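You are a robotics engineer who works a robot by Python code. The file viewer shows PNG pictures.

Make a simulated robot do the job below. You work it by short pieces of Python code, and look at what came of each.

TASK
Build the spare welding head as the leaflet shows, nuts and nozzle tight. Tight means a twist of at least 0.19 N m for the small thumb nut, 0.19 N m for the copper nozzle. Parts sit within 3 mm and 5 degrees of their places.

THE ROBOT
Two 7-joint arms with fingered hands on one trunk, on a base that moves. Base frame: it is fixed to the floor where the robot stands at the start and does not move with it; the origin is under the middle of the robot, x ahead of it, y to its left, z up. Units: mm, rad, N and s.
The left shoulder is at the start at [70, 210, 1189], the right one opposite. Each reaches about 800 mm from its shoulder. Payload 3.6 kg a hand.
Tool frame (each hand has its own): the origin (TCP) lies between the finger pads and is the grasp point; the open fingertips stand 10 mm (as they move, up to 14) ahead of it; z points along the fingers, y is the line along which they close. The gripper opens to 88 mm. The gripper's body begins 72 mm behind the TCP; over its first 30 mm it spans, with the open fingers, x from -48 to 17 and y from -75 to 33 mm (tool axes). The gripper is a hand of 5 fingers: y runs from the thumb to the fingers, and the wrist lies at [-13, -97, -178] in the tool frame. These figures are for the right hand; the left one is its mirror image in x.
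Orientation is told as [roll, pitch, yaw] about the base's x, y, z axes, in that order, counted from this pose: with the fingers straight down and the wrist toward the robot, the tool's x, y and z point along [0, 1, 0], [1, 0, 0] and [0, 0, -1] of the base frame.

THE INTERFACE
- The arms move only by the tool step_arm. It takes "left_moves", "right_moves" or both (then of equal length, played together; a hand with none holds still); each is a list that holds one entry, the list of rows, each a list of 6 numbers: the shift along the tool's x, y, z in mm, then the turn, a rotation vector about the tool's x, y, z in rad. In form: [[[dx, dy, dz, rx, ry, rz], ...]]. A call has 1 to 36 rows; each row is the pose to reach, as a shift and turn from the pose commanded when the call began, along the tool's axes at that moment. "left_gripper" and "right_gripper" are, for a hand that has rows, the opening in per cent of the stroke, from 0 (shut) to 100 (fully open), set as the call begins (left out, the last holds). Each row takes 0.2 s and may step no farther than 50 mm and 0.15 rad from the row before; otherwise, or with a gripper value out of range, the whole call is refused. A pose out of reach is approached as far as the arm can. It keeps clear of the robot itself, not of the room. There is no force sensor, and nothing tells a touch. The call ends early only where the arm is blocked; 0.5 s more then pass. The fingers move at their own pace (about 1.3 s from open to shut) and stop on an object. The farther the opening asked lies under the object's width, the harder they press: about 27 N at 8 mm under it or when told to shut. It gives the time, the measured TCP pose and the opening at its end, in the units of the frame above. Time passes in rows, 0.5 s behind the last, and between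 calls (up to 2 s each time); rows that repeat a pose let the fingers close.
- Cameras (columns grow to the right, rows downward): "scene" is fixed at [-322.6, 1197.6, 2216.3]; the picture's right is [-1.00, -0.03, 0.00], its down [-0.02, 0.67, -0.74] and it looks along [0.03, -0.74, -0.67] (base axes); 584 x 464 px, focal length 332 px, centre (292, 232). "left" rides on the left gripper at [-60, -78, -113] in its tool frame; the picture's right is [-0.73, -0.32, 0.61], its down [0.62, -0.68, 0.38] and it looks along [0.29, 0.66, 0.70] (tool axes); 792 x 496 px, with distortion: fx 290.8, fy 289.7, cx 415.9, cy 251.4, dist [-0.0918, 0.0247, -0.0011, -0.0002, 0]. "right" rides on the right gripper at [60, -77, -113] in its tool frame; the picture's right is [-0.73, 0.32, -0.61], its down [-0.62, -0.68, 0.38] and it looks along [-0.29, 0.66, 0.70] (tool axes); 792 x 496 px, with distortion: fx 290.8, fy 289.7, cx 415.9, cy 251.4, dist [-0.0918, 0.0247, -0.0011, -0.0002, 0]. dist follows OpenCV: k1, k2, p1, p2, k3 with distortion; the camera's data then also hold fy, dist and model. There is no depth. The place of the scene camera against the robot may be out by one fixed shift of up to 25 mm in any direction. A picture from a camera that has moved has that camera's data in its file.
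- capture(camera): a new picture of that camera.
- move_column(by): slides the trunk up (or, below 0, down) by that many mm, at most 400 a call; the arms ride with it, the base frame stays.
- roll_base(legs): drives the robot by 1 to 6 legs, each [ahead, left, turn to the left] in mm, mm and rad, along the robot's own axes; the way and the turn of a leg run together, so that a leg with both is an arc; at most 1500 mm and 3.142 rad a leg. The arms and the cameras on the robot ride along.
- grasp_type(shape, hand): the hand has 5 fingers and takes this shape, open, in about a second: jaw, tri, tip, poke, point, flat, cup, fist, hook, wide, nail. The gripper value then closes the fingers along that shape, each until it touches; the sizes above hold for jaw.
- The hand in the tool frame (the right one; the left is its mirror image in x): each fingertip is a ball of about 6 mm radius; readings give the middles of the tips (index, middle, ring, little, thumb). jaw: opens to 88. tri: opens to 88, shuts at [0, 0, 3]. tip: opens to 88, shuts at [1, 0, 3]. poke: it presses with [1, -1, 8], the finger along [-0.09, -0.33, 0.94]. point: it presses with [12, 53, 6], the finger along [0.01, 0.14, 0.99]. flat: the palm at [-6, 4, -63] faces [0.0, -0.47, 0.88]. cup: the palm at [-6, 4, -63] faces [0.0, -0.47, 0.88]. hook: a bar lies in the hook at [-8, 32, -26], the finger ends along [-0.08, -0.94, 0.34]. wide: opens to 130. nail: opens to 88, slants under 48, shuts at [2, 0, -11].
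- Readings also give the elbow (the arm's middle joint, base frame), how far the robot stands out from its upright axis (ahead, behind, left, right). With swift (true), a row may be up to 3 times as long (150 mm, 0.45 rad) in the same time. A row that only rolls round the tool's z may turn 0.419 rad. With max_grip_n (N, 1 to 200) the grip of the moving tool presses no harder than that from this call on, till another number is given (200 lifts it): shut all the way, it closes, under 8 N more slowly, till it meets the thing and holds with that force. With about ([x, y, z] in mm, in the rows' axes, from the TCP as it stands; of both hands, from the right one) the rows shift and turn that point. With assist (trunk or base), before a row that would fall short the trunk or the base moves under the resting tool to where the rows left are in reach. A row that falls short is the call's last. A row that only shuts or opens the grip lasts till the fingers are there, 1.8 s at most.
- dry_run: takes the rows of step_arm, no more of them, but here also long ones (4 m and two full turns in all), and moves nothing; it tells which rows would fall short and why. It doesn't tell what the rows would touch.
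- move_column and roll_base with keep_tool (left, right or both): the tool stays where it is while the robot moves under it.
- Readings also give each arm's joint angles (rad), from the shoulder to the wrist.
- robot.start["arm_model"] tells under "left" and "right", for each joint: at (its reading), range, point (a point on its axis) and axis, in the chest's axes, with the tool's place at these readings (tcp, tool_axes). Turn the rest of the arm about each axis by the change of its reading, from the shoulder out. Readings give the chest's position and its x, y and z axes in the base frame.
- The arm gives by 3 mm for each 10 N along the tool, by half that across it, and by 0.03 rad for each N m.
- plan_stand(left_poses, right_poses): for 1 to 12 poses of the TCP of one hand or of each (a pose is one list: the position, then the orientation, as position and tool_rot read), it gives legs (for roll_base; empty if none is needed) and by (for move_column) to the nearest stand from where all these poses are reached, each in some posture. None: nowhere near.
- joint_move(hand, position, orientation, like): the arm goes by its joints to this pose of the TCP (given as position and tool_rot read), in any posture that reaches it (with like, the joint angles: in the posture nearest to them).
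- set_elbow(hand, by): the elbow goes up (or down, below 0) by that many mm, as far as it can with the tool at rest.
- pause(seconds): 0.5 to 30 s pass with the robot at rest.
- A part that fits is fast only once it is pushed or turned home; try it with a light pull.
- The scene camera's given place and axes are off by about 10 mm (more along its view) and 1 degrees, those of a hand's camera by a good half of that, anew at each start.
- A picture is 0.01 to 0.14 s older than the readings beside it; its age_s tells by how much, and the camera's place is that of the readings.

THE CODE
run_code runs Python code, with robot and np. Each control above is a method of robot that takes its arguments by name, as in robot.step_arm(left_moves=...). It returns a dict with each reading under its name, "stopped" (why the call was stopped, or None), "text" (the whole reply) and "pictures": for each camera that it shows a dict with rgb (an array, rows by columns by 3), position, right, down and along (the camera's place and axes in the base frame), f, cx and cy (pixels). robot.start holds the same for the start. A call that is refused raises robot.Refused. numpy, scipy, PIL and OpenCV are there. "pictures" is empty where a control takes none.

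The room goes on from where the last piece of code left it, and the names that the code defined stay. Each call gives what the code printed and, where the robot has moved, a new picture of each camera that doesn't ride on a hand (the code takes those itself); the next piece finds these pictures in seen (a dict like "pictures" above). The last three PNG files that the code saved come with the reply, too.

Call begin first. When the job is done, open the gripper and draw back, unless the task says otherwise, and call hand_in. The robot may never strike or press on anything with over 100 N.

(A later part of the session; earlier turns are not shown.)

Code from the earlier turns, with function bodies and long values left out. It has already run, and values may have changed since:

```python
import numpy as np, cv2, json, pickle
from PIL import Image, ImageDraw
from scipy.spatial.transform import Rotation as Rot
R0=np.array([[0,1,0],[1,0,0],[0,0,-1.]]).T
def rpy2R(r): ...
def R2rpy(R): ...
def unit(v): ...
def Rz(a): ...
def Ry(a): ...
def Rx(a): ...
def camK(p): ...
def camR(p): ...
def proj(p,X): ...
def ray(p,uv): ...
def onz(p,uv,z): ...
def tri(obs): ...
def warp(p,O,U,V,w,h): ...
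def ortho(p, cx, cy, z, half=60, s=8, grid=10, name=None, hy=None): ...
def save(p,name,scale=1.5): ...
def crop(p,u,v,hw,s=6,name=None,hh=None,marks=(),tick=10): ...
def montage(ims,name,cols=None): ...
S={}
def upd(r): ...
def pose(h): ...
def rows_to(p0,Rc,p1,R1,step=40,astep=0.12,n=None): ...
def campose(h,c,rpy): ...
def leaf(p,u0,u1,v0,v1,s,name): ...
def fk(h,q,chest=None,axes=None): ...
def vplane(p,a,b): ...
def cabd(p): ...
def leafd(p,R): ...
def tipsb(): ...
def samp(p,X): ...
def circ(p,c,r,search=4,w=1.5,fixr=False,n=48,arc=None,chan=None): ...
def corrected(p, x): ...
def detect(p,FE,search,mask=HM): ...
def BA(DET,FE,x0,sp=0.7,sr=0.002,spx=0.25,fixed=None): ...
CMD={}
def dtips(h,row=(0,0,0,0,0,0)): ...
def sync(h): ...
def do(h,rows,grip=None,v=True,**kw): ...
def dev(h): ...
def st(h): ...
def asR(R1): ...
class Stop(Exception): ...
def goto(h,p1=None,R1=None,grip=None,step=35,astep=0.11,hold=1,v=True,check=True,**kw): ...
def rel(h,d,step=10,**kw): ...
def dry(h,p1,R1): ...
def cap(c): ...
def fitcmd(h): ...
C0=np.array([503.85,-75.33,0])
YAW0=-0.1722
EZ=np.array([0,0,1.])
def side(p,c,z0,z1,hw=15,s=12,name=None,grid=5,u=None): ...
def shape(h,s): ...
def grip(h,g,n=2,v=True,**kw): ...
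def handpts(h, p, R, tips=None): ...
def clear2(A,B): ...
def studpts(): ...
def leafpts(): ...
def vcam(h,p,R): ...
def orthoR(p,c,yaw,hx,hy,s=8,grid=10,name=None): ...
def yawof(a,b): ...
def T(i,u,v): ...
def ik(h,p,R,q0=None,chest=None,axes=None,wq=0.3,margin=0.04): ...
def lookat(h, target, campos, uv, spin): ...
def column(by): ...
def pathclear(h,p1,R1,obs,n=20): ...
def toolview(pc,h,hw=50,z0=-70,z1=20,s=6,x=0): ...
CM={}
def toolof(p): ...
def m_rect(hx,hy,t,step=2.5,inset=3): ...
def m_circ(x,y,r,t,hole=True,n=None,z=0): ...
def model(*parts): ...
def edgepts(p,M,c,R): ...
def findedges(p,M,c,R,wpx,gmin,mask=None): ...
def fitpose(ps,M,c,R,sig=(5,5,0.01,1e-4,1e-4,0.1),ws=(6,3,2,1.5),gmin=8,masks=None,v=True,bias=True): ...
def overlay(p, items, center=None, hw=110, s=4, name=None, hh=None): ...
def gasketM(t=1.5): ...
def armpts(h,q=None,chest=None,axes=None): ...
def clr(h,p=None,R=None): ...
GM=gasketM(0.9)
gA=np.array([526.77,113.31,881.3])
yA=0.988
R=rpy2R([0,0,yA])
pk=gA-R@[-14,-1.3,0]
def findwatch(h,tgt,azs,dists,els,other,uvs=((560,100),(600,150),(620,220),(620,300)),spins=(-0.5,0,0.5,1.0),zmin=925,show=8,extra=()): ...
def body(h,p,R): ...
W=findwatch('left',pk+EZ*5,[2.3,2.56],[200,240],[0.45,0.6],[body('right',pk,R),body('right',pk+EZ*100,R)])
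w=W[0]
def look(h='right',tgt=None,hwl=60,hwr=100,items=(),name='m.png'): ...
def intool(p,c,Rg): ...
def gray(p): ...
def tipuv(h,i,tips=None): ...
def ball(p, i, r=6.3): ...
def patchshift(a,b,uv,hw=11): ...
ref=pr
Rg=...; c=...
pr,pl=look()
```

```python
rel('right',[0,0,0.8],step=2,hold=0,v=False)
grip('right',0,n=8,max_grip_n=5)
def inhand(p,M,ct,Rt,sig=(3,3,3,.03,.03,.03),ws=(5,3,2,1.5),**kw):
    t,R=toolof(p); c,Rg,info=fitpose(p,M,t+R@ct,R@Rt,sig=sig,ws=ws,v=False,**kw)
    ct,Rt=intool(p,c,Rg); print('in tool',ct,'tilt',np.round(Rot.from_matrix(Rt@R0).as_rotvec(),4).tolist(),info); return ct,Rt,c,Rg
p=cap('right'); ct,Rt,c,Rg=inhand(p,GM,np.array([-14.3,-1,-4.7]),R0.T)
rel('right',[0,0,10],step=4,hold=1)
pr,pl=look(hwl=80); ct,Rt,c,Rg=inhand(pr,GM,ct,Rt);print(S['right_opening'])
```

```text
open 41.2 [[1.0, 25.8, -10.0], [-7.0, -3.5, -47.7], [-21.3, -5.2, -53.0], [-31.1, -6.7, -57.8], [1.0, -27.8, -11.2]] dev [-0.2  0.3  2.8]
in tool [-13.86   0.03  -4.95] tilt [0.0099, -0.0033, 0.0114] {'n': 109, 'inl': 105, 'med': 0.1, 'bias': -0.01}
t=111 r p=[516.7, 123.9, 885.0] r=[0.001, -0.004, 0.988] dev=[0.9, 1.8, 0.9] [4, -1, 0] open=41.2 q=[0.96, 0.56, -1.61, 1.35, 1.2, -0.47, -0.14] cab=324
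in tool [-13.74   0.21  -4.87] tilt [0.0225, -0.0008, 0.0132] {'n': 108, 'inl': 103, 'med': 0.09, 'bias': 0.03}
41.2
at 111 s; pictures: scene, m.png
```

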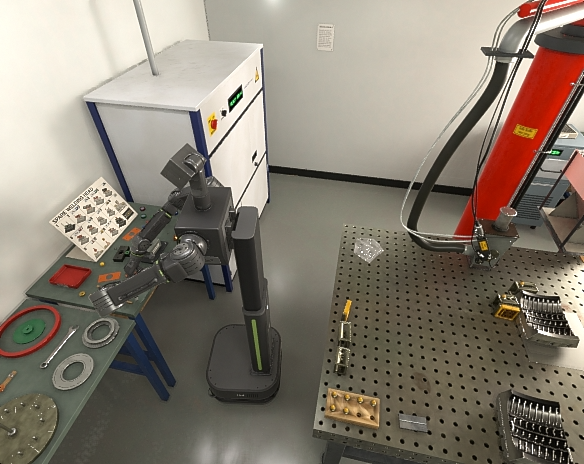

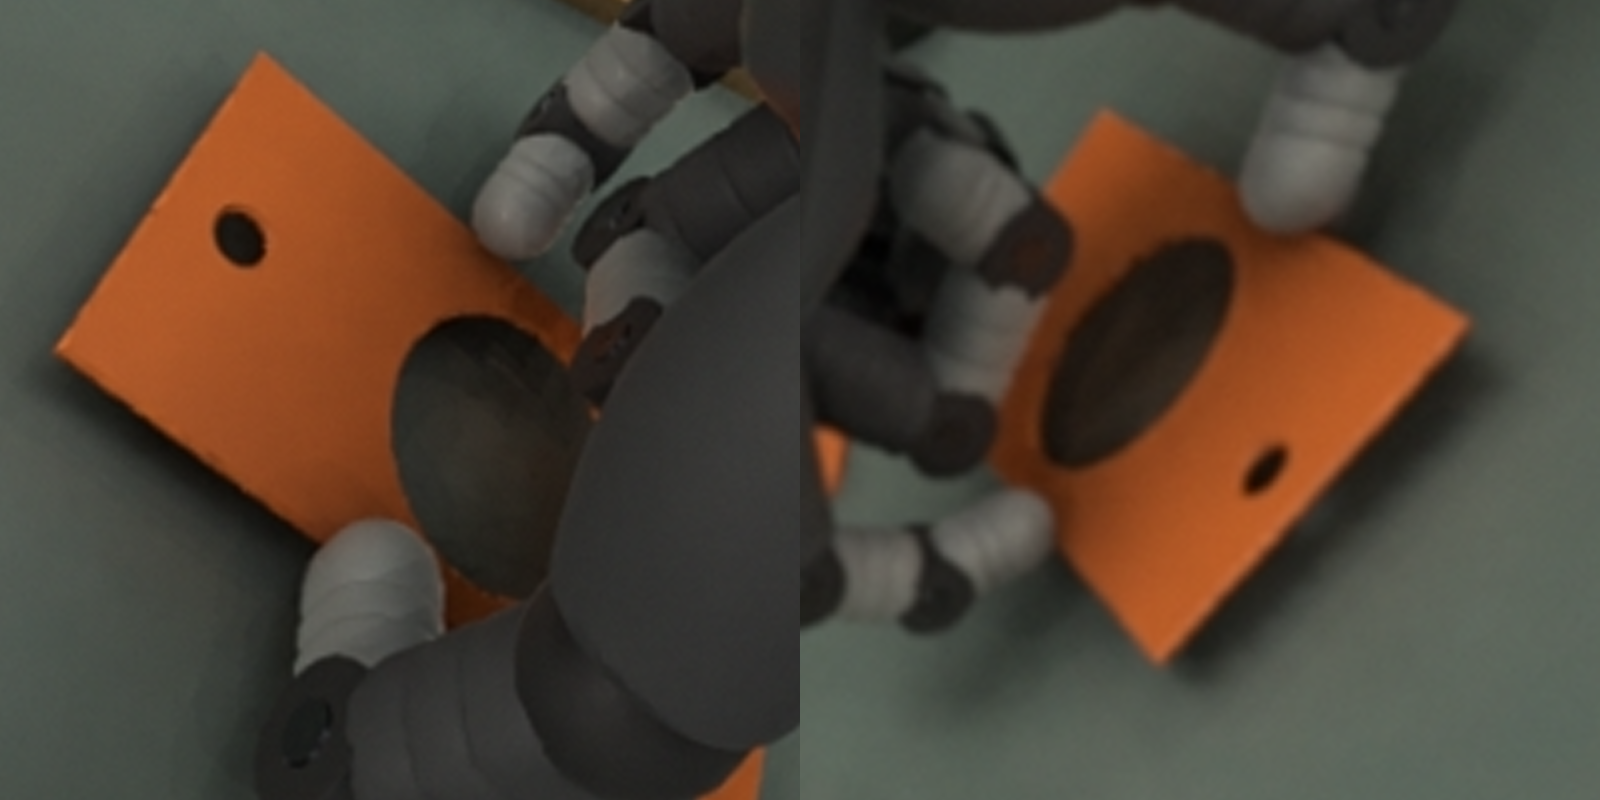

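```python
rel('right',[0,0,40],step=8,hold=0,v=False)
rel('right',[0,0,140],step=15,hold=0)
def toolfor(ct,Rt,c,Rg):
    R=Rg@Rt.T; return c-R@ct,R
p1,R1=toolfor(ct,Rt,C0+EZ*1060,Rz(YAW0))
print(p1,R2rpy(R1),clr('right',p1,R1))
goto('right',p1,R1,step=15,astep=0.07)
p=cap('right');save(p,'right.png');ct,Rt,c,Rg=inhand(p,GM,ct,Rt)
p2,R2=toolfor(ct,Rt,C0+EZ*945,Rz(YAW0))
W=findwatch('left',C0+EZ*1010,[1.4,1.9,2.4],[190,230],[0.0,0.2,0.4],[body('right',p1,R1),body('right',p2,R2),body('right',p1+EZ*60,R1)],uvs=((560,100),(600,150),(640,200)),spins=(-0.4,0,0.4),show=14)
```

```text
t=115 r p=[516.5, 122.1, 1064.2] r=[0.001, -0.004, 0.988] dev=[0.7, -0.0, 0.1] [4, -1, 0] open=0.2 q=[1.22, 0.75, -1.5, 1.79, 1.24, -0.82, 0.08] cab=276
[ 505.92  -61.74 1055.14] [ 0.   -0.02 -0.16] {'arm_stud': 126, 'hand_stud': 38, 'leaf': 288, 'other': 218, 'cab': 120, 'ik': 0.0, 'q': [1.03, 1.11, -1.38, 2.05, 0.57, -1.16, 1.29]}
t=120 r p=[505.7, -62.4, 1055.5] r=[-0.001, -0.024, -0.158] dev=[-0.2, -0.7, 0.4] [-2, -1, 1] open=0.2 q=[1.0, 1.1, -1.35, 2.06, 0.57, -1.18, 1.28] cab=192
in tool [-12.35  -1.39  -2.87] tilt [0.0288, -0.0, 0.0132] {'n': 7, 'inl': 6, 'med': 0.29, 'bias': 0.03}
0 95 (1.9, 230, 0.0, (600, 150), 0.4) [ 561.52   71.73 1003.84] [-0.05 -0.93 -0.86] [ 0.99  0.23 -1.83  1.18 -1.56 -0.6   2.79]
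1 92 (1.9, 230, 0.0, (560, 100), 0.4) [562.31  75.79 990.34] [ 0.12 -0.78 -0.98] [ 0.96  0.26 -1.73  1.25 -1.32 -0.4   2.38]
2 87 (1.9, 230, 0.2, (640, 200), 0.4) [ 562.85   69.48 1036.46] [-0.19 -0.87 -0.74] [ 0.8   0.29 -1.4   1.33 -1.5  -0.25  2.51]
3 87 (1.9, 230, 0.2, (600, 150), -0.4) [523.83  72.59 957.94] [-0.7  -0.29 -0.38] [ 0.87  0.28 -1.56  1.26  0.   -0.13  1.75]
4 87 (1.9, 230, 0.2, (640, 200), 0) [553.52  74.73 997.09] [-0.6  -0.62 -0.37] [ 0.64  0.24 -1.17  1.29 -0.61 -0.09  1.8 ]
5 87 (1.9, 230, 0.2, (640, 200), -0.4) [530.3   73.98 963.55] [-0.85 -0.29 -0.18] [ 0.67  0.26 -1.29  1.28 -0.15 -0.16  1.78]
6 87 (1.9, 230, 0.2, (600, 150), 0.4) [ 561.9    70.61 1027.91] [ 0.05 -0.75 -0.94] [ 1.15  0.27 -1.87  1.38 -0.99 -0.44  2.27]
7 87 (1.9, 230, 0.2, (600, 150), 0) [549.48  74.61 989.41] [-0.39 -0.56 -0.59] [ 0.85  0.28 -1.45  1.31 -0.34 -0.16  1.64]
8 86 (1.9, 230, 0.2, (560, 100), 0) [544.31  79.34 977.15] [-0.24 -0.44 -0.73] [ 1.09  0.27 -1.78  1.32 -0.16 -0.23  1.67]
9 86 (1.9, 230, 0.2, (560, 100), 0.4) [ 561.85   77.14 1015.39] [ 0.18 -0.59 -1.02] [ 1.18  0.26 -1.87  1.41 -0.53 -0.4   1.76]
10 81 (1.9, 230, 0.4, (600, 150), -0.4) [521.35  79.86 985.51] [-0.55 -0.16 -0.41] [ 1.2   0.27 -1.88  1.42  0.31 -0.34  1.79]
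11 81 (1.9, 230, 0.4, (560, 100), -0.4) [511.1   84.33 976.88] [-0.45 -0.06 -0.56] [ 1.31  0.21 -2.    1.38  0.8  -0.29  1.35]
12 81 (1.9, 230, 0.4, (640, 200), -0.4) [528.18  80.21 990.85] [-0.67 -0.19 -0.22] [ 1.03  0.32 -1.69  1.46  0.07 -0.43  1.96]
13 81 (1.9, 230, 0.4, (600, 150), 0) [ 548.98   76.09 1015.08] [-0.26 -0.4  -0.65] [ 1.25  0.26 -1.88  1.43  0.03 -0.37  1.71]
at 120 s; pictures: scene, right.png
```

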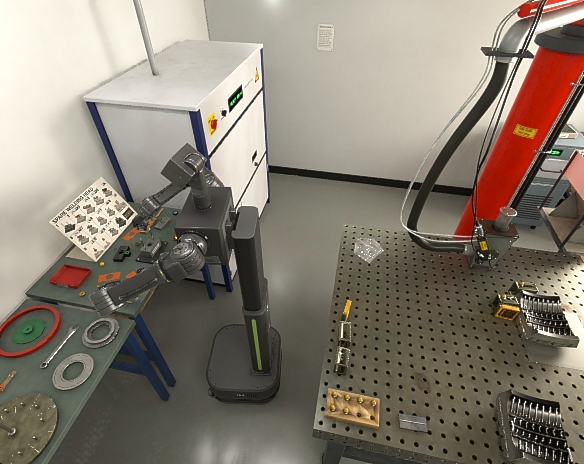

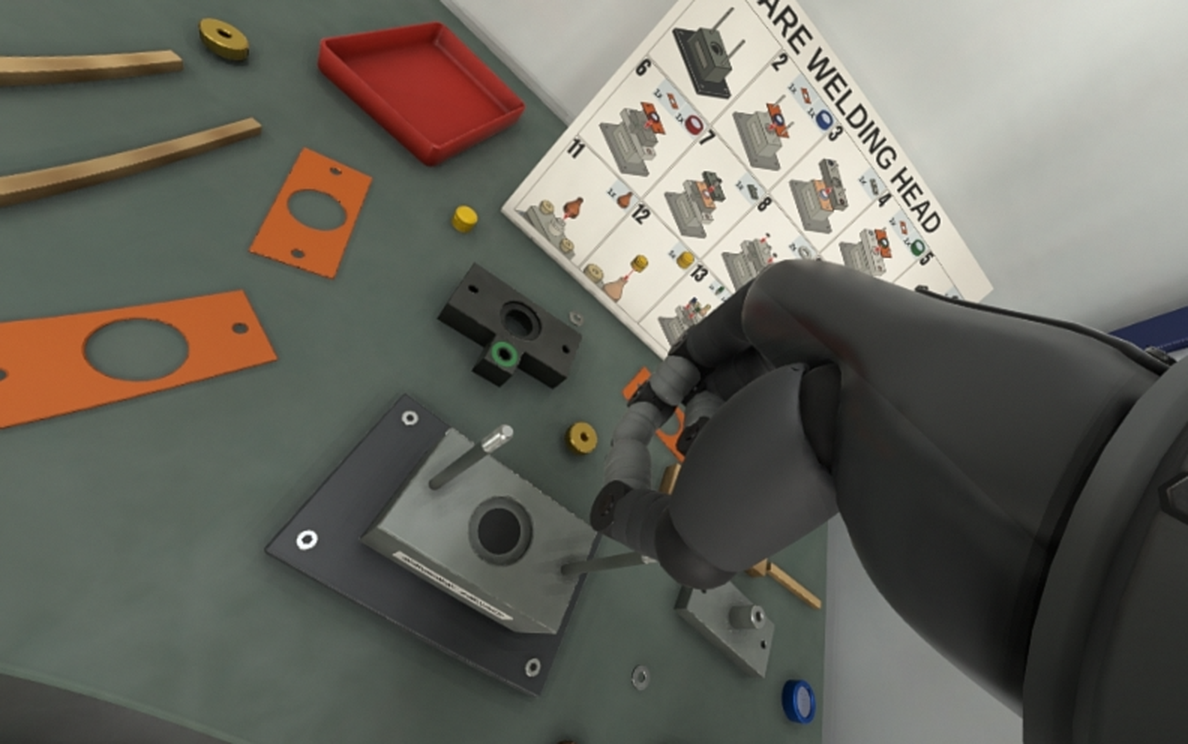

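```python
pl=cap('left')
ortho(pl,527,113,881.3,half=80,s=5,name='o.png')
c,Rg,info=fitpose([pl,p],GM,gA,Rz(yA),sig=(10,10,.5,1e-4,1e-4,.2),ws=(15,10,6,3,2,1.5))
overlay(pl,[(GM,c,Rg)],hw=120,name='m.png')
```

```text
fit [528.83 118.72 883.41] rpy [0.0, 0.0, 0.9453] d [2.06 5.41 2.11] {'n': 372, 'inl': 346, 'med': 0.2, 'bias': -0.14}
at 120 s; pictures: o.png, m.png
```

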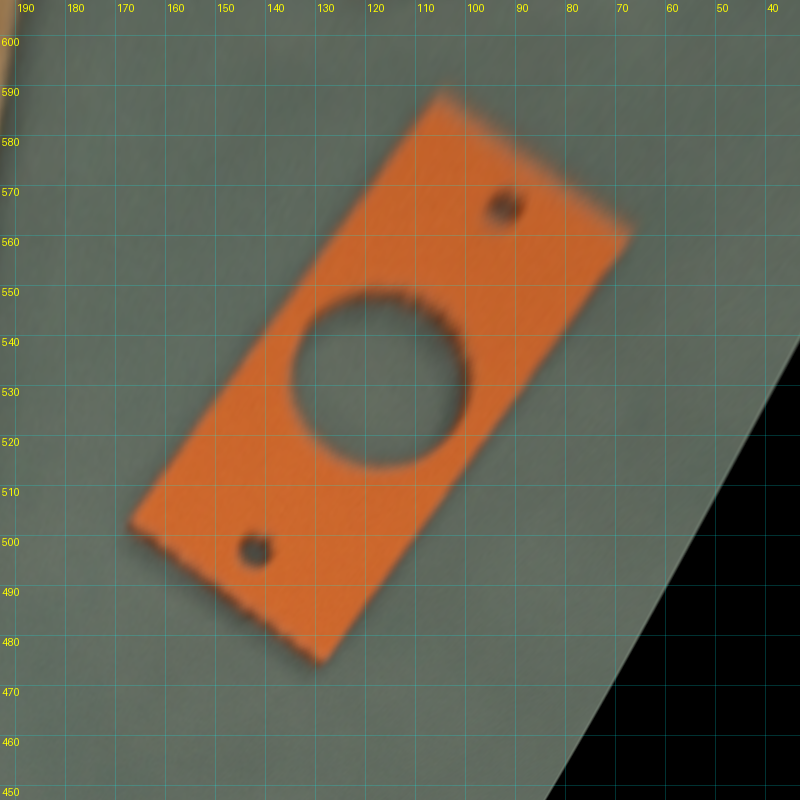

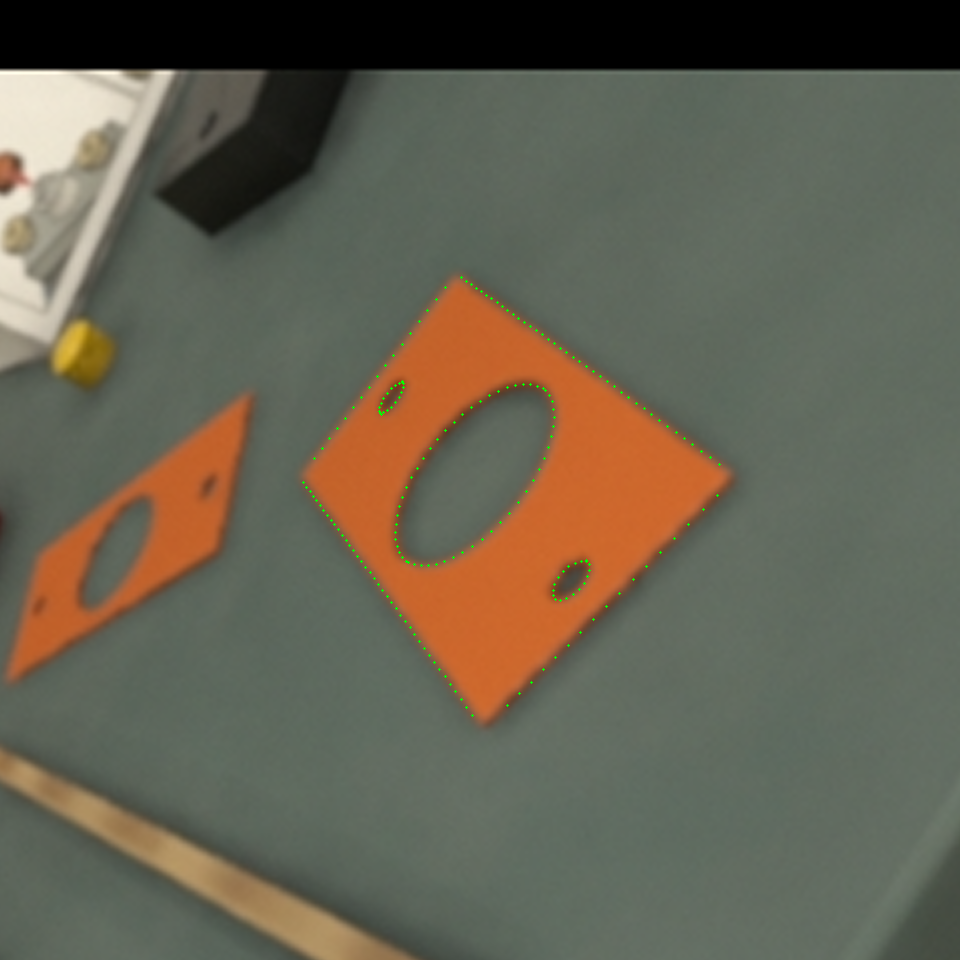

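```python
gA=np.array([530.3,116.8,881.3]);yA=0.945
def settle(h,M,c,Rg,ct_want,tol=0.4,n=3,sig=(3,3,3,.003,.003,.05),ws=(6,3,2,1.5),z=False):
    # shift the hand sideways till the part lies at ct_want in the tool frame
    for k in range(n):
        p=cap(h); c1,R1,info=fitpose(p,M,c,Rg,sig=sig,ws=ws,v=False); ct,Rt=intool(p,c1,R1); t,R=toolof(p)
        e=ct-ct_want
        if not z: e[2]=0
        print(' settle',ct,np.round(Rot.from_matrix(Rt@R0).as_rotvec(),3),info)
        if np.linalg.norm(e)<tol or k==n-1: break
        rel(h,R@e,step=3,hold=1,v=False)
    return p,ct,Rt
def nailpick(h,c,yaw,ct_want,M,thick,opening,hover=60,pre=1.5,ZN=-3.7,Rg=None,**kw):
    R=rpy2R([0,0,yaw]); Rg=Rz(yaw) if Rg is None else Rg
    pk=np.array(c)-R@np.r_[ct_want,0]; pk[2]=c[2]-thick+ZN
    goto(h,pk+EZ*hover,R,grip=opening/0.88,step=25,v=False,max_grip_n=5)
    goto(h,pk+EZ*6,step=12,hold=2,v=False)
    p,ct,Rt=settle(h,M,c,Rg,np.r_[ct_want,0],**kw)
    gap=ct[2]+thick-ZN; print('gap',gap)
    assert 2<gap<10
    rel(h,[0,0,-gap-pre],step=2.5,hold=2)
    return p,ct,Rt
goto('right',[515,110,1060],[0,0,yA],grip=54)
p,ct,Rt=nailpick('right',gA,yA,[-14,-0.5],GM,0.9,47.5,pre=2.5)
p=cap('right'); ct,Rt,c,Rg=inhand(p,GM,np.array([-14,-0.5,-4.7]),R0.T)
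grip('right',0,n=4,max_grip_n=5)
def edgez(ct,Rt): return np.round([(ct+Rt@[24,14,0])[2],(ct+Rt@[-24,14,0])[2]],2)
p=cap('right'); ct,Rt,c,Rg=inhand(p,GM,ct,Rt);print(edgez(ct,Rt))
rel('right',[0,0,6.5],step=4,hold=0)
for k in range(8):
    p=cap('right'); ct,Rt,c,Rg=inhand(p,GM,ct,Rt);print(S['t'],S['right_opening'],'index,thumb edge z',edgez(ct,Rt))
    if S['right_opening']<30: break
    upd(robot.pause(seconds=1))
```

```text
t=123 r p=[514.9, 109.6, 1061.4] r=[0.0, -0.003, 0.942] dev=[-0.1, -0.4, 1.4] [2, -2, -3] open=48.8 q=[1.23, 0.78, -1.51, 1.81, 1.21, -0.8, 0.13] cab=268
 settle [-13.31  -0.32   1.31] [ 0. -0. -0.] {'n': 121, 'inl': 115, 'med': 0.07, 'bias': -0.09}
 settle [-13.32  -0.19   0.78] [ 0.  0. -0.] {'n': 121, 'inl': 115, 'med': 0.08, 'bias': -0.09}
 settle [-14.59  -0.78   1.14] [ 0.  0. -0.] {'n': 115, 'inl': 109, 'med': 0.07, 'bias': -0.03}
gap 5.738975266914798
t=129 r p=[519.7, 126.3, 876.7] r=[-0.002, -0.002, 0.942] dev=[1.3, -0.3, 2.2] [0, -3, -3] open=47.4 q=[0.93, 0.53, -1.61, 1.32, 1.13, -0.46, -0.06] cab=333
in tool [-13.98  -0.8   -4.69] tilt [0.002, 0.0005, -0.0019] {'n': 110, 'inl': 103, 'med': 0.07, 'bias': -0.07}
open 41.2 [[1.6, 26.2, -10.2], [-6.9, -2.6, -44.2], [-21.1, -6.5, -49.1], [-30.4, -6.8, -55.1], [-0.2, -28.7, -11.2]] dev [ 0.9 -0.   2. ]
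in tool [-13.55   0.09  -4.95] tilt [0.0096, -0.0035, 0.009] {'n': 105, 'inl': 102, 'med': 0.1, 'bias': -0.01}
[-4.67 -5.14]
t=131 r p=[519.7, 128.1, 881.8] r=[0.0, -0.003, 0.942] dev=[1.3, 1.5, 0.8] [2, -2, -3] open=41.0 q=[0.94, 0.54, -1.6, 1.34, 1.11, -0.47, -0.04] cab=330
in tool [-13.5    0.34  -4.78] tilt [0.02, -0.0073, 0.0054] {'n': 111, 'inl': 105, 'med': 0.09, 'bias': 0.1}
130.9 41.0 index,thumb edge z [-4.2  -5.16]
in tool [-13.4    0.39  -4.81] tilt [0.0227, -0.0057, 0.0084] {'n': 111, 'inl': 102, 'med': 0.1, 'bias': 0.08}
131.9 41.0 index,thumb edge z [-4.18 -5.27]
in tool [-13.41   0.41  -4.79] tilt [0.0228, -0.0058, 0.0087] {'n': 111, 'inl': 103, 'med': 0.08, 'bias': 0.09}
132.9 41.0 index,thumb edge z [-4.16 -5.25]
in tool [-13.41   0.4   -4.78] tilt [0.0224, -0.0058, 0.0088] {'n': 111, 'inl': 103, 'med': 0.08, 'bias': 0.09}
133.9 41.0 index,thumb edge z [-4.16 -5.23]
in tool [-13.4    0.37  -4.81] tilt [0.023, -0.005, 0.0086] {'n': 111, 'inl': 103, 'med': 0.1, 'bias': 0.08}
134.9 41.0 index,thumb edge z [-4.19 -5.29]
in tool [-13.41   0.41  -4.79] tilt [0.0222, -0.0061, 0.0087] {'n': 109, 'inl': 101, 'med': 0.08, 'bias': 0.09}
135.9 41.0 index,thumb edge z [-4.17 -5.23]
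in tool [-13.42   0.42  -4.76] tilt [0.0218, -0.0065, 0.009] {'n': 111, 'inl': 103, 'med': 0.09, 'bias': 0.09}
136.9 41.0 index,thumb edge z [-4.14 -5.19]
in tool [-13.39   0.36  -4.83] tilt [0.0232, -0.0047, 0.0082] {'n': 111, 'inl': 101, 'med': 0.1, 'bias': 0.08}
137.9 41.0 index,thumb edge z [-4.21 -5.32]
at 139 s; pictures: scene
```

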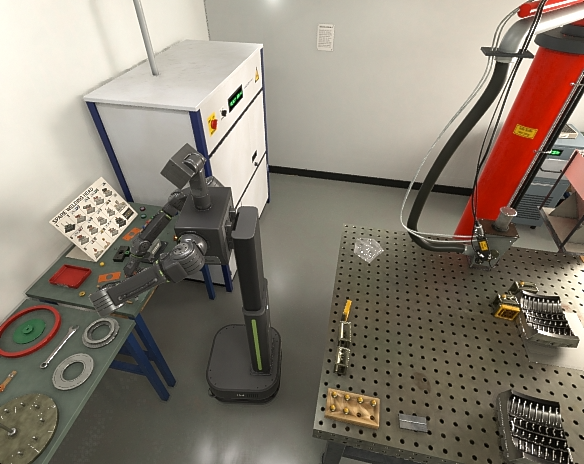

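```python
def chk(tag=''):
    global ct,Rt
    p=cap('right'); 
    if S['right_opening']<30: print(tag,'LOST',S['t']); return False
    t,R=toolof(p); c,Rg,info=fitpose(p,GM,t+R@ct,R@Rt,sig=(3,3,3,.03,.03,.03),ws=(5,3,2,1.5),v=False); ct,Rt=intool(p,c,Rg)
    print(tag,S['t'],S['right_opening'],ct,np.round(Rot.from_matrix(Rt@R0).as_rotvec(),3).tolist(),edgez(ct,Rt),info['inl']); return True
for d,stp in [([0,0,4],2),([0,0,-4],2),([-16,0,0],4),([16,0,0],8),([0,0,8],8),([0,0,-8],8),([0,16,0],8),([0,-16,0],16)]:
    rel('right',d,step=stp,hold=0,v=False)
    if not chk(str(d)+str(stp)): break
```

```text
[0, 0, 4]2 139.7 41.0 [-13.38   0.34  -4.85] [0.024, -0.005, 0.008] [-4.2  -5.36] 103
[0, 0, -4]2 140.4 41.0 [-13.39   0.39  -4.82] [0.024, -0.006, 0.009] [-4.17 -5.3 ] 103
[-16, 0, 0]4 141.7 41.0 [-13.39   0.4   -4.79] [0.025, -0.006, 0.009] [-4.12 -5.29] 103
[16, 0, 0]8 142.7 41.0 [-13.4    0.43  -4.75] [0.025, -0.006, 0.009] [-4.07 -5.27] 103
[0, 0, 8]8 143.4 41.0 [-13.35   0.34  -4.83] [0.028, -0.005, 0.009] [-4.1  -5.43] 105
[0, 0, -8]8 144.2 41.0 [-13.35   0.35  -4.85] [0.029, -0.005, 0.01] [-4.09 -5.46] 103
[0, 16, 0]8 LOST 145.4
at 146 s; pictures: scene
```

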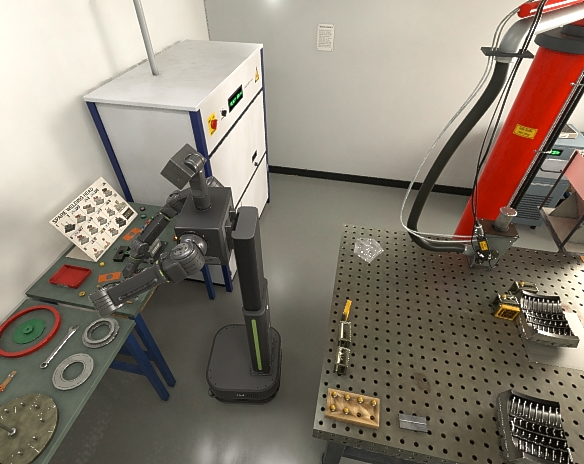

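```python
rel('right',[0,0,35],step=10,v=False)
grip('right',14,n=3,max_grip_n=5)
pl=cap('left');pr=cap('right')
c,Rg,info=fitpose(pl,GM,gA+[0,10,0],Rz(yA),sig=(10,10,.3,1e-4,1e-4,.2),ws=(20,15,10,6,3,2,1.5))
c,Rg,info=fitpose(pr,GM,c,Rg,sig=(10,10,.3,1e-4,1e-4,.2),ws=(10,6,3,2,1.5))
montage([overlay(pr,[(GM,c,Rg)],hw=120,s=3),overlay(pl,[(GM,c,Rg)],hw=120,s=3)],'m.png')
```

```text
open 12.0 [[2.3, 11.6, -9.0], [-6.4, -3.1, -40.0], [-20.8, -6.0, -45.7], [-30.6, -6.5, -52.1], [1.9, -12.7, -11.3]] dev [ 1.2  0.2 -0.5]
fit [530.74 130.6  881.  ] rpy [-0.0, 0.0, 0.9233] d [ 0.44  3.8  -0.3 ] {'n': 206, 'inl': 194, 'med': 0.07, 'bias': -0.01}
fit [531.06 129.19 880.69] rpy [-0.0, 0.0, 0.9243] d [ 0.32 -1.41 -0.3 ] {'n': 139, 'inl': 130, 'med': 0.07, 'bias': -0.12}
at 149 s; pictures: scene, m.png
```

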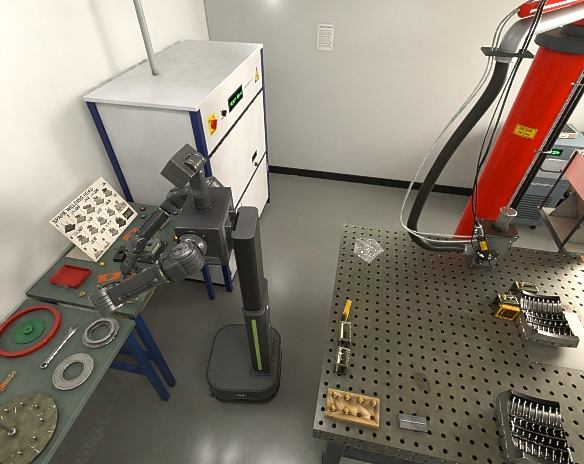

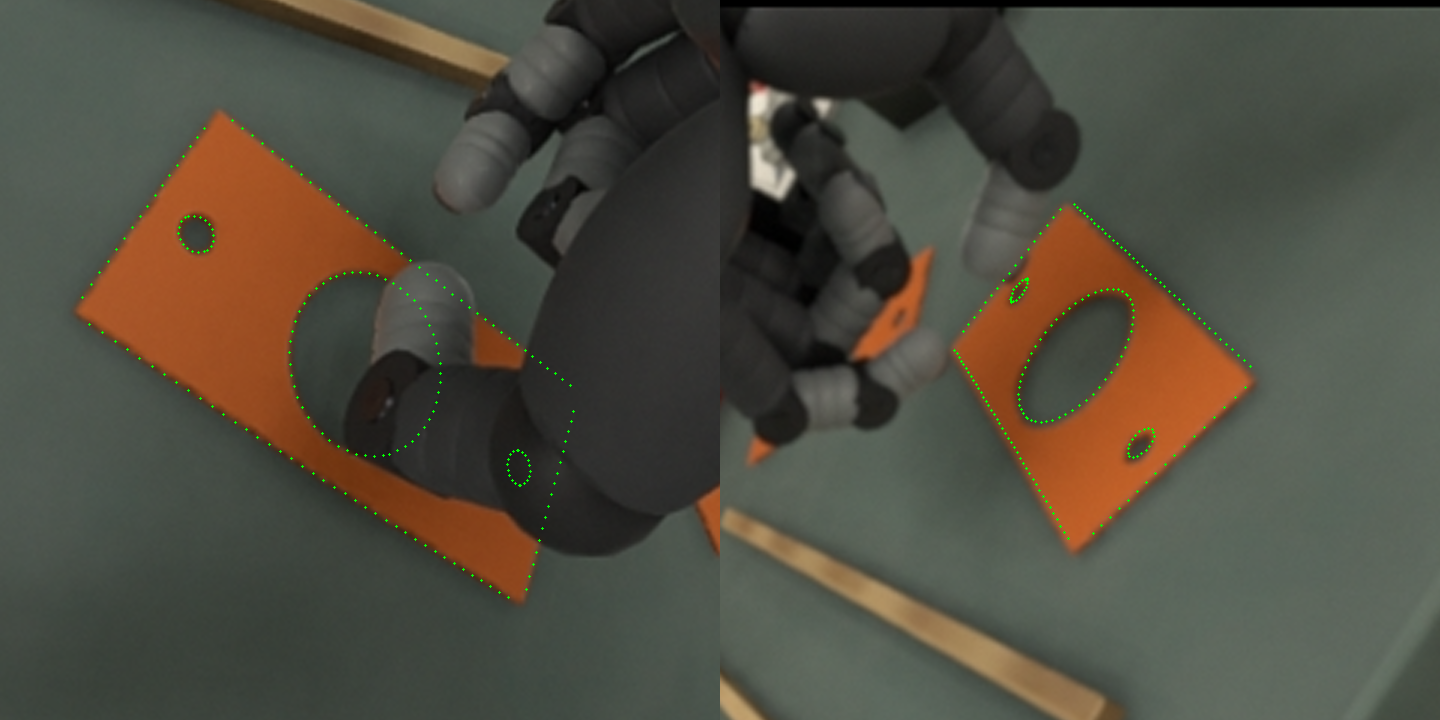

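```python
gA=np.array([530.9,129.9,881.3]);yA=0.924
goto('right',[540,120,1090],[0,0,0.4],step=25)
P_,R_=CMD['right']
W=findwatch('left',P_+EZ*6,[0.4+np.pi/2],[115,130],[0.0],[body('right',P_,R_)],uvs=((560,120),(600,150),(620,200)),spins=(-0.4,0,0.4),show=6)
w=W[0]
print(pathclear('left',w[6]+[0,80,0],w[7],[body('right',P_,R_),studpts()]))
```

```text
t=151 r p=[539.6, 119.2, 1091.3] r=[0.002, -0.006, 0.396] dev=[-0.4, -0.8, 1.3] [4, -5, -4] open=12.0 q=[1.14, 0.68, -1.34, 1.87, 0.78, -1.16, 0.84] cab=293
0 71 (1.9707963267948965, 130, 0.0, (620, 200), -0.4) [ 601.11  163.98 1030.97] [-1.01 -0.46 -0.11] [ 0.73  0.41 -1.16  1.23  0.11  0.16  1.58]
1 69 (1.9707963267948965, 130, 0.0, (600, 150), -0.4) [ 593.47  164.88 1018.46] [-0.87 -0.41 -0.25] [ 0.89  0.46 -1.4   1.24  0.21  0.13  1.59]
2 65 (1.9707963267948965, 115, 0.0, (620, 200), -0.4) [ 606.95  150.16 1030.97] [-1.01 -0.46 -0.11] [ 0.74  0.36 -1.16  1.18  0.11  0.16  1.58]
3 63 (1.9707963267948965, 115, 0.0, (600, 150), -0.4) [ 599.31  151.06 1018.46] [-0.87 -0.41 -0.25] [ 0.9   0.41 -1.41  1.19  0.21  0.13  1.59]
4 61 (1.9707963267948965, 130, 0.0, (620, 200), 0) [ 619.1   171.58 1064.69] [-0.73 -0.79 -0.27] [ 0.67  0.38 -0.97  1.25 -0.13  0.21  1.35]
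5 60 (1.9707963267948965, 130, 0.0, (560, 120), -0.4) [ 587.76  161.61 1014.33] [-0.74 -0.42 -0.41] [ 1.04  0.45 -1.61  1.21  0.22  0.18  1.62]
[117, 262]
at 151 s; pictures: scene
```

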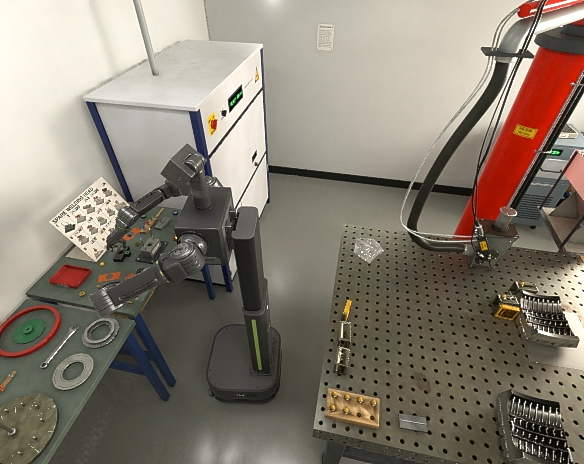

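```python
w=W[3]
rel('left',[0,0,50],step=25,v=False)
goto('left',w[6]+[0,80,0],w[7]);goto('left',w[6],w[7],step=25)
ims=[]
for g in (34,22,14,8,3,0):
    grip('right',g,n=4,max_grip_n=5)
    pl=cap('left'); ims.append(toolview(pl,'right',hw=30,z0=-30,z1=10,s=12,x=2))
montage(ims,'m.png',2)
```

```text
t=155 l p=[598.0, 231.6, 1018.0] r=[-0.866, -0.417, -0.248] dev=[-1.3, 0.5, -0.5] [-1, -3, -1] open=87.8 q=[0.83, 0.59, -1.29, 1.26, -0.18, 0.25, 1.94]
t=157 l p=[599.6, 152.0, 1017.7] r=[-0.864, -0.418, -0.245] dev=[0.3, 0.9, -0.8] [0, -4, 3] open=87.8 q=[0.85, 0.41, -1.32, 1.21, -0.18, 0.13, 1.91]
open 29.4 [[1.1, 20.9, -10.1], [-6.4, -3.1, -40.0], [-20.8, -6.0, -45.7], [-30.6, -6.5, -52.1], [1.0, -21.3, -11.9]] dev [-0.7 -0.9  1.1]
open 18.6 [[2.1, 16.7, -10.1], [-6.4, -3.1, -40.0], [-20.8, -6.0, -45.7], [-30.6, -6.5, -52.1], [2.3, -15.9, -10.7]] dev [-0.7 -0.9  1.1]
open 12.0 [[1.7, 11.8, -9.9], [-6.4, -3.1, -40.0], [-21.2, -5.8, -47.2], [-30.6, -6.5, -52.1], [1.9, -12.7, -10.5]] dev [-0.7 -0.9  1.1]
open 7.7 [[2.9, 9.4, -10.7], [-6.6, -4.3, -40.5], [-20.9, -5.7, -46.0], [-29.8, -7.3, -52.0], [2.4, -10.5, -11.8]] dev [-0.7 -0.9  1.1]
open 3.1 [[3.3, 6.8, -10.6], [-7.1, -2.6, -38.5], [-21.1, -6.1, -47.3], [-31.1, -7.2, -51.8], [2.0, -7.6, -12.5]] dev [-0.7 -0.9  1.1]
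open 0.1 [[3.4, 3.9, -10.2], [-6.9, -2.5, -45.9], [-20.6, -6.2, -51.7], [-29.1, -6.5, -57.1], [1.7, -4.7, -12.0]] dev [-0.7 -0.9  1.1]
at 166 s; pictures: scene, m.png
```

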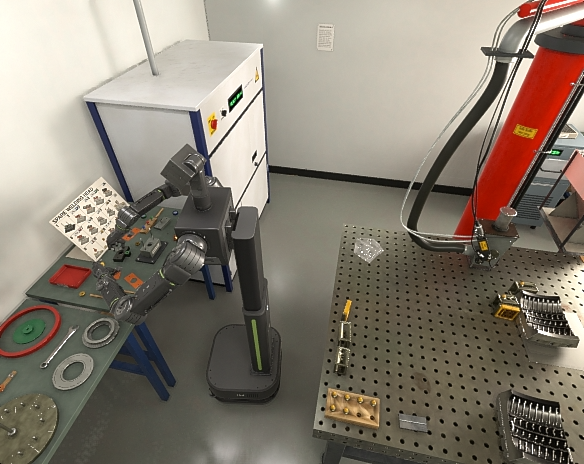

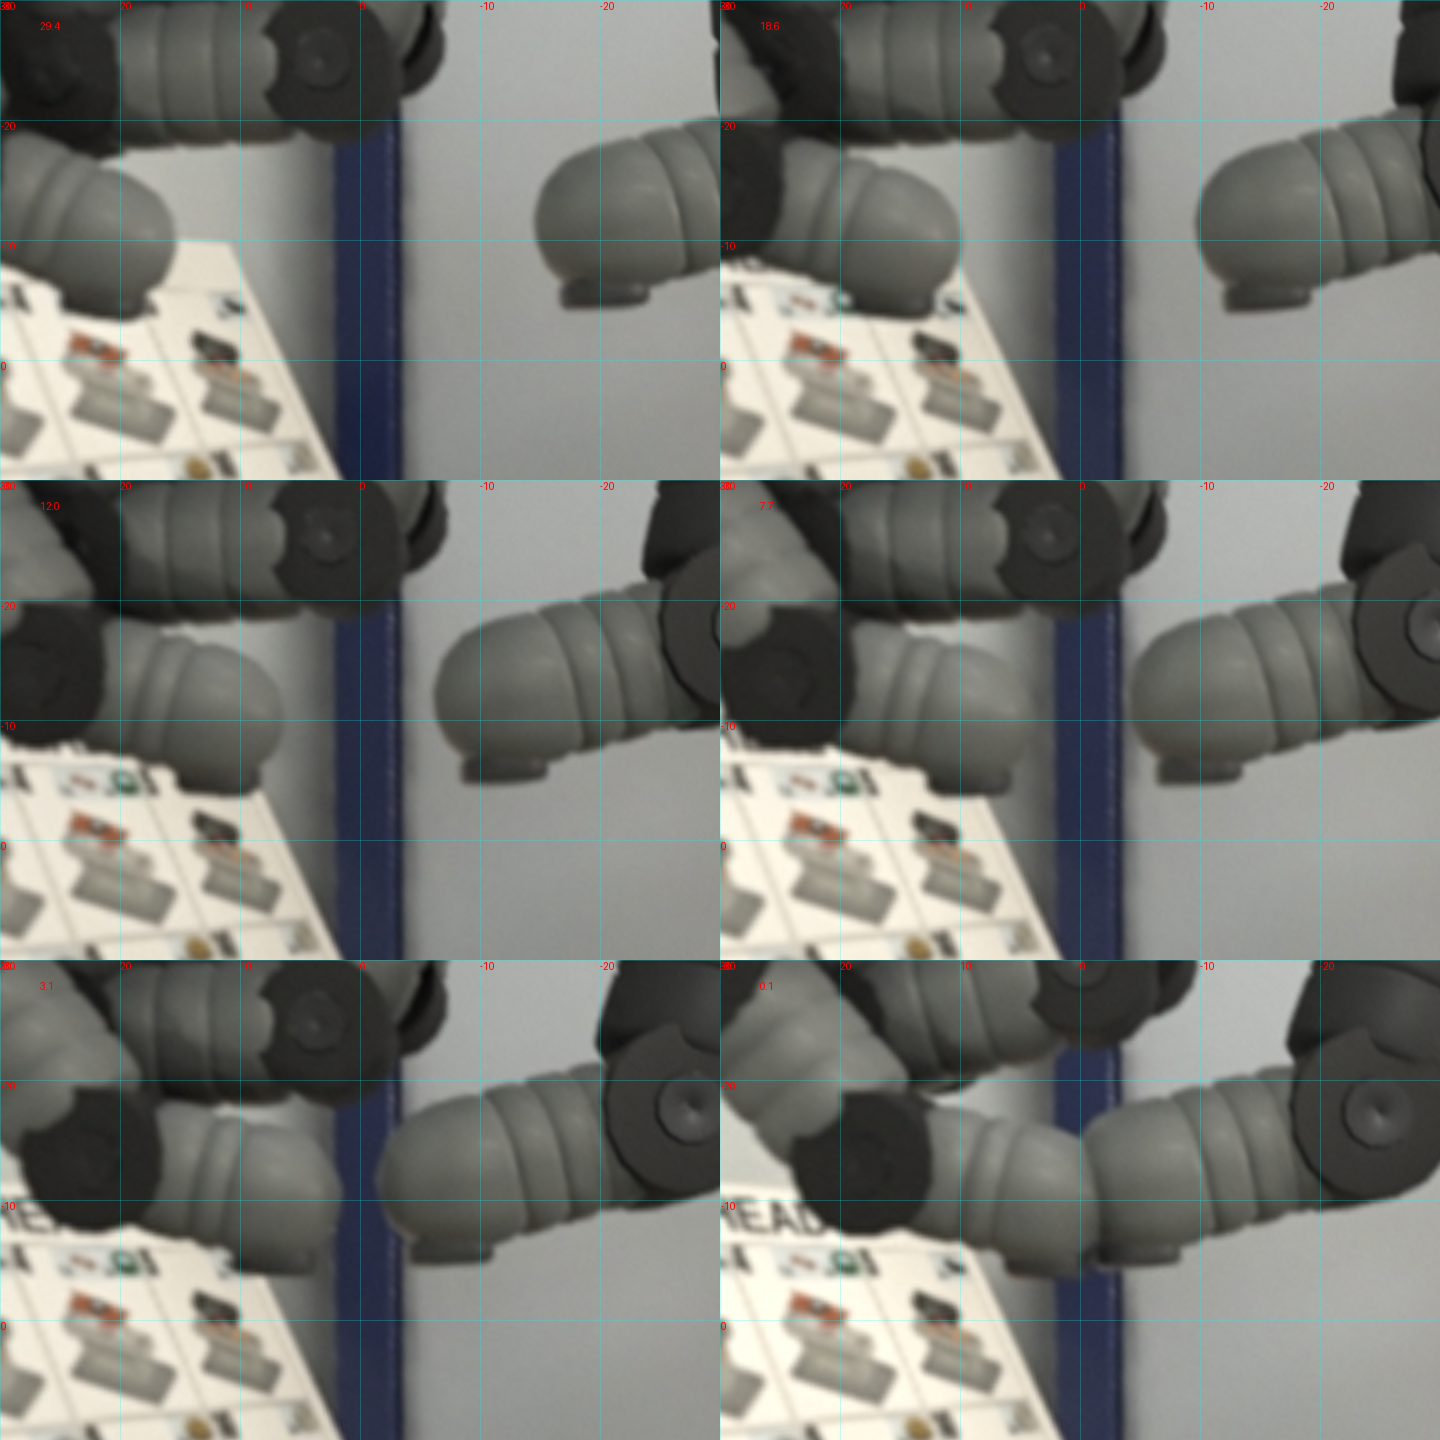

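```python
grip('right',40,n=1,v=False)
goto('left',CMD['left'][0]+[-20,110,30],step=25)
goto('right',[470,-100,1100],[0,0,0.2])
goto('right',[450,-230,1100],[0,0,0.2])
shape('left','nail')
yl=yA-np.pi/2
goto('left',[505,170,1000],[0,0,yl],grip=40/0.88,max_grip_n=5)
T=[]
for g in (45,34,40):
    grip('left',g,n=4)
print(clr('left'))
p=cap('left');save(p,'left.png')
c,Rg,info=fitpose(p,GM,gA,Rz(yA))
```

```text
t=168 l p=[578.8, 260.4, 1049.6] r=[-0.865, -0.418, -0.244] dev=[-0.5, -0.7, 1.1] [-1, -4, 3] open=87.8 q=[0.85, 0.74, -1.31, 1.45, -0.19, 0.21, 2.0]
t=171 r p=[469.1, -100.4, 1101.9] r=[0.005, 0.0, 0.204] dev=[-0.9, -0.4, 1.9] [5, 1, 4] open=35.2 q=[1.01, 1.39, -1.26, 2.15, 0.94, -0.9, 0.73] cab=145
t=173 r p=[449.4, -231.3, 1099.8] r=[0.004, 0.001, 0.199] dev=[-0.6, -1.3, -0.2] [4, 2, -1] open=35.2 q=[0.95, 1.63, -1.26, 1.94, 1.37, -0.63, 0.2] cab=124
t=176 l p=[504.8, 169.8, 1000.4] r=[-0.002, 0.004, -0.641] dev=[-0.2, -0.2, 0.4] [1, 4, 6] open=40.7 q=[1.81, 0.06, -2.52, 1.7, 0.5, -0.44, 1.91]
open 40.7 [[-0.6, 25.9, -10.7], [6.7, -3.2, -38.2], [21.0, -6.2, -46.9], [29.9, -7.3, -51.9], [-0.9, -26.9, -10.2]] dev [-1.4 -0.8 -0.3]
open 30.6 [[-0.8, 21.1, -11.0], [6.9, -2.5, -40.7], [20.6, -5.2, -46.7], [30.8, -7.1, -52.3], [-0.2, -21.7, -10.7]] dev [-1.4 -0.7 -0.3]
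open 34.7 [[-1.1, 23.1, -12.0], [6.9, -2.5, -40.7], [20.6, -5.2, -46.7], [30.8, -7.1, -52.3], [-0.8, -23.7, -11.1]] dev [-1.4 -0.7 -0.3]
{'arm_stud': 224, 'hand_stud': 166, 'leaf': 305, 'other': 327, 'cab': 638}
fit [530.03 130.71 881.3 ] rpy [0.0, 0.0, 0.9246] d [-0.87  0.81 -0.  ] {'n': 209, 'inl': 193, 'med': 0.1, 'bias': -0.02}
at 180 s; pictures: scene, left.png
```

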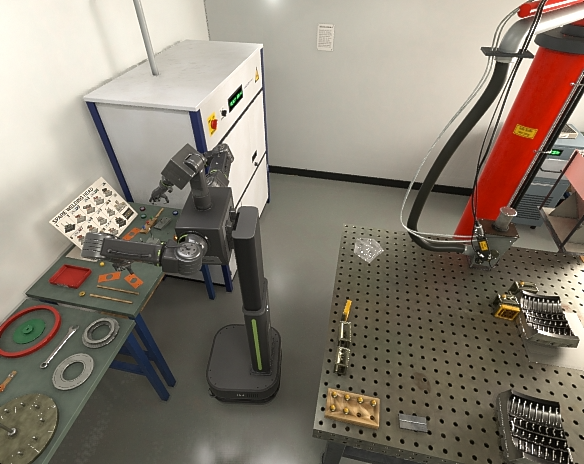

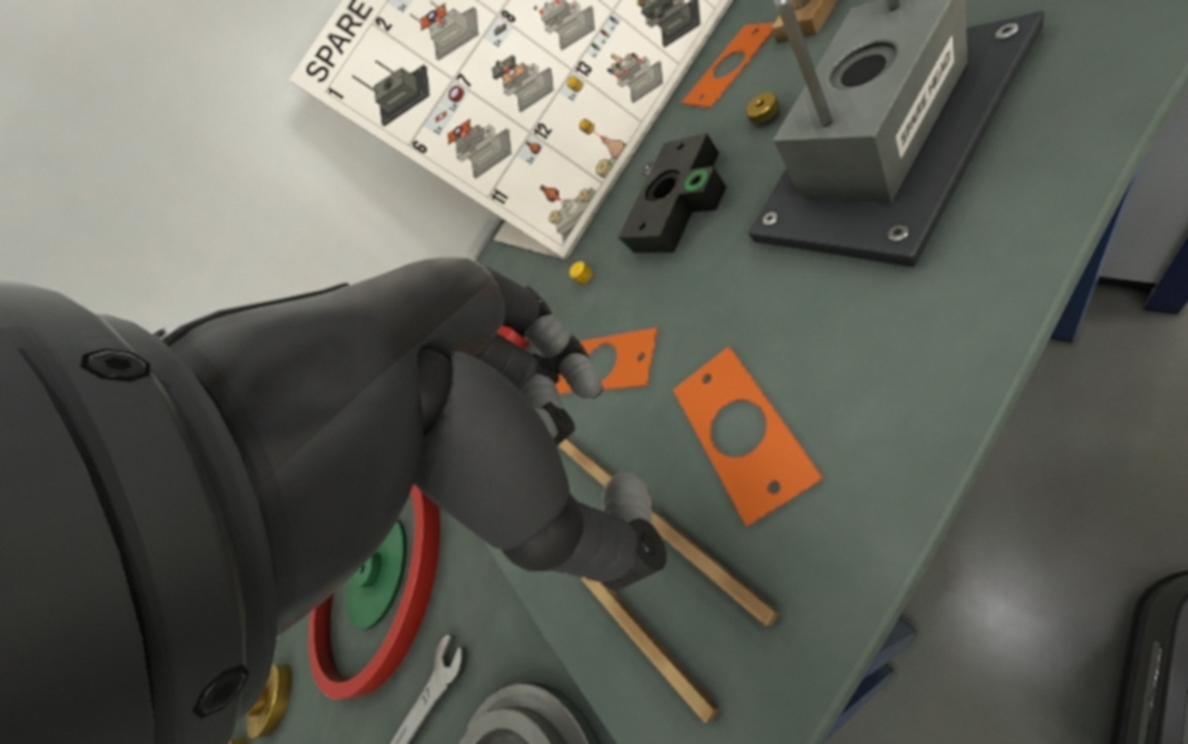

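```python
goto('left',[530,150,1110],[0,0,-0.5],step=30)
P_,R_=CMD['left']
W=findwatch('right',P_+EZ*6,[-0.5-np.pi/2],[115,130],[0.0],[body('left',P_,R_)],uvs=((280,120),(240,150),(210,200)),spins=(-0.4,0,0.4),show=6)
for w in W[:6]: print(pathclear('right',w[6]+[0,-60,70],w[7],[body('left',P_,R_),studpts()]),dry('right',w[6]+[0,-60,70],w[7])[:60])
```

```text
t=181 l p=[529.0, 151.2, 1110.3] r=[0.002, 0.0, -0.496] dev=[-1.0, 1.2, 0.3] [2, -1, 4] open=34.7 q=[1.95, 0.16, -2.27, 1.74, 1.06, -0.63, 1.46]
0 47 (-2.0707963267948966, 130, 0.0, (210, 200), -0.4) [ 607.6    87.7  1122.14] [ 0.23 -1.06  0.58] [ 0.87  0.84 -1.33  1.54  1.01  0.45  0.21]
1 43 (-2.0707963267948966, 130, 0.0, (240, 150), -0.4) [ 608.66   84.74 1109.84] [ 0.   -0.93  0.74] [ 0.87  0.86 -1.31  1.59  1.06  0.27  0.05]
2 41 (-2.0707963267948966, 115, 0.0, (210, 200), -0.4) [ 614.79  100.86 1122.14] [ 0.23 -1.06  0.58] [ 0.87  0.8  -1.33  1.51  1.02  0.43  0.19]
3 40 (-2.0707963267948966, 130, 0.0, (280, 120), 0) [ 595.89   92.16 1064.08] [ 0.35 -0.67  0.54] [ 1.13  0.84 -1.67  1.52  1.02  0.22  0.51]
4 36 (-2.0707963267948966, 115, 0.0, (240, 150), -0.4) [ 615.85   97.9  1109.84] [ 0.   -0.93  0.74] [ 0.87  0.81 -1.29  1.57  1.08  0.24  0.02]
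5 35 (-2.0707963267948966, 115, 0.0, (240, 150), 0) [ 606.8   102.85 1071.26] [ 0.52 -0.72  0.36] [ 0.98  0.8  -1.49  1.49  1.1   0.25  0.45]
[104, 105] every row is in reach
right fingertips at the last pose, as 
[106, 102] every row is in reach
right fingertips at the last pose, as 
[95, 104] every row is in reach
right fingertips at the last pose, as 
[88, 85] every row is in reach
right fingertips at the last pose, as 
[98, 101] every row is in reach
right fingertips at the last pose, as 
[85, 88] every row is in reach
right fingertips at the last pose, as
at 181 s; pictures: scene
```

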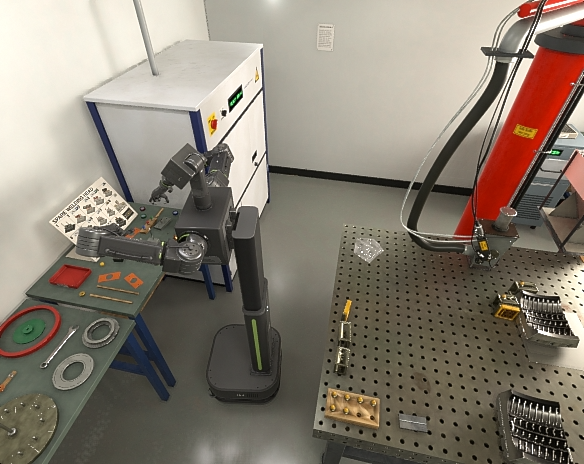

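```python
w=W[0]
goto('right',[460,-150,1170],[0,-0.3,0.3],v=False)
goto('right',w[6]+[0,-60,70],w[7]);print(clr('right'))
goto('right',w[6],w[7],step=20);print(clr('right'))
def toolview(pc,h,hw=50,z0=-70,z1=20,s=6,x=0,pz=None):
    p,R=pose(h) if pz is None else pz; w=int(2*hw*s);hh=int((z1-z0)*s)
    im=Image.fromarray(warp(pc,p+R@[x,hw,z0],-R[:,1]/s,R[:,2]/s,w,hh));d=ImageDraw.Draw(im,'RGBA')
    for z in range(z0,z1+1,5): d.line([(0,(z-z0)*s),(w,(z-z0)*s)],fill=(0,255,255,60));d.text((1,(z-z0)*s),str(z),fill=(255,0,0,255))
    for y in range(-hw,hw+1,5): d.line([((hw-y)*s,0),((hw-y)*s,hh)],fill=(0,255,255,60));d.text(((hw-y)*s,0),str(y),fill=(255,0,0,255))
    d.text((40,20),str(S[h+'_opening']),fill=(255,0,0,255))
    return im
ims=[]
for g in (54,47,40,33,20,12):
    grip('left',g,n=4,max_grip_n=5)
    pl=cap('left');pr=cap('right'); ims.append(toolview(pr,'left',hw=35,z0=-25,z1=5,s=12,x=-1,pz=toolof(pl)))
montage(ims,'m.png',2)
```

```text
t=185 r p=[607.9, 27.4, 1190.1] r=[0.226, -1.055, 0.578] dev=[0.3, -0.3, -2.0] [-2, 0, -1] open=35.3 q=[0.64, 0.93, -0.82, 1.66, 0.12, 0.28, 1.06] cab=217
{'arm_stud': 112, 'hand_stud': 108, 'leaf': 281, 'other': 104, 'cab': 147}
t=187 r p=[606.6, 87.9, 1122.2] r=[0.233, -1.055, 0.571] dev=[-1.0, 0.2, 0.1] [1, 2, -2] open=35.3 q=[0.52, 0.71, -0.79, 1.55, 0.07, 0.28, 0.9] cab=267
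{'arm_stud': 51, 'hand_stud': 47, 'leaf': 256, 'other': 47, 'cab': 196}
open 47.5 [[0.2, 29.9, -10.7], [6.9, -2.5, -40.7], [20.6, -5.2, -46.7], [30.8, -7.1, -52.3], [-0.7, -30.0, -10.3]] dev [-0.5  1.1 -0.9]
open 41.4 [[-1.6, 26.5, -11.5], [7.4, -3.2, -38.9], [20.6, -5.2, -46.7], [30.8, -7.1, -52.3], [0.3, -26.7, -10.7]] dev [-0.5  1.1 -0.9]
open 35.4 [[-0.7, 24.4, -10.5], [6.8, -3.3, -39.4], [21.8, -6.7, -47.5], [30.8, -7.1, -52.3], [-1.3, -25.1, -11.5]] dev [-0.5  1.1 -0.9]
open 28.5 [[-0.7, 21.0, -11.0], [6.4, -3.2, -38.9], [20.7, -6.6, -45.7], [30.8, -7.1, -52.3], [-1.0, -20.7, -10.6]] dev [-0.5  1.1 -0.9]
open 18.2 [[-2.1, 14.8, -10.3], [7.4, -2.8, -39.7], [20.7, -6.6, -45.7], [30.8, -7.1, -52.3], [-2.2, -15.2, -12.2]] dev [-0.5  1.  -0.9]
open 11.5 [[-2.4, 12.2, -11.6], [7.1, -2.0, -38.9], [20.7, -6.6, -45.7], [30.2, -7.0, -51.9], [-1.9, -11.7, -11.4]] dev [-0.5  1.1 -0.9]
at 196 s; pictures: scene, m.png
```

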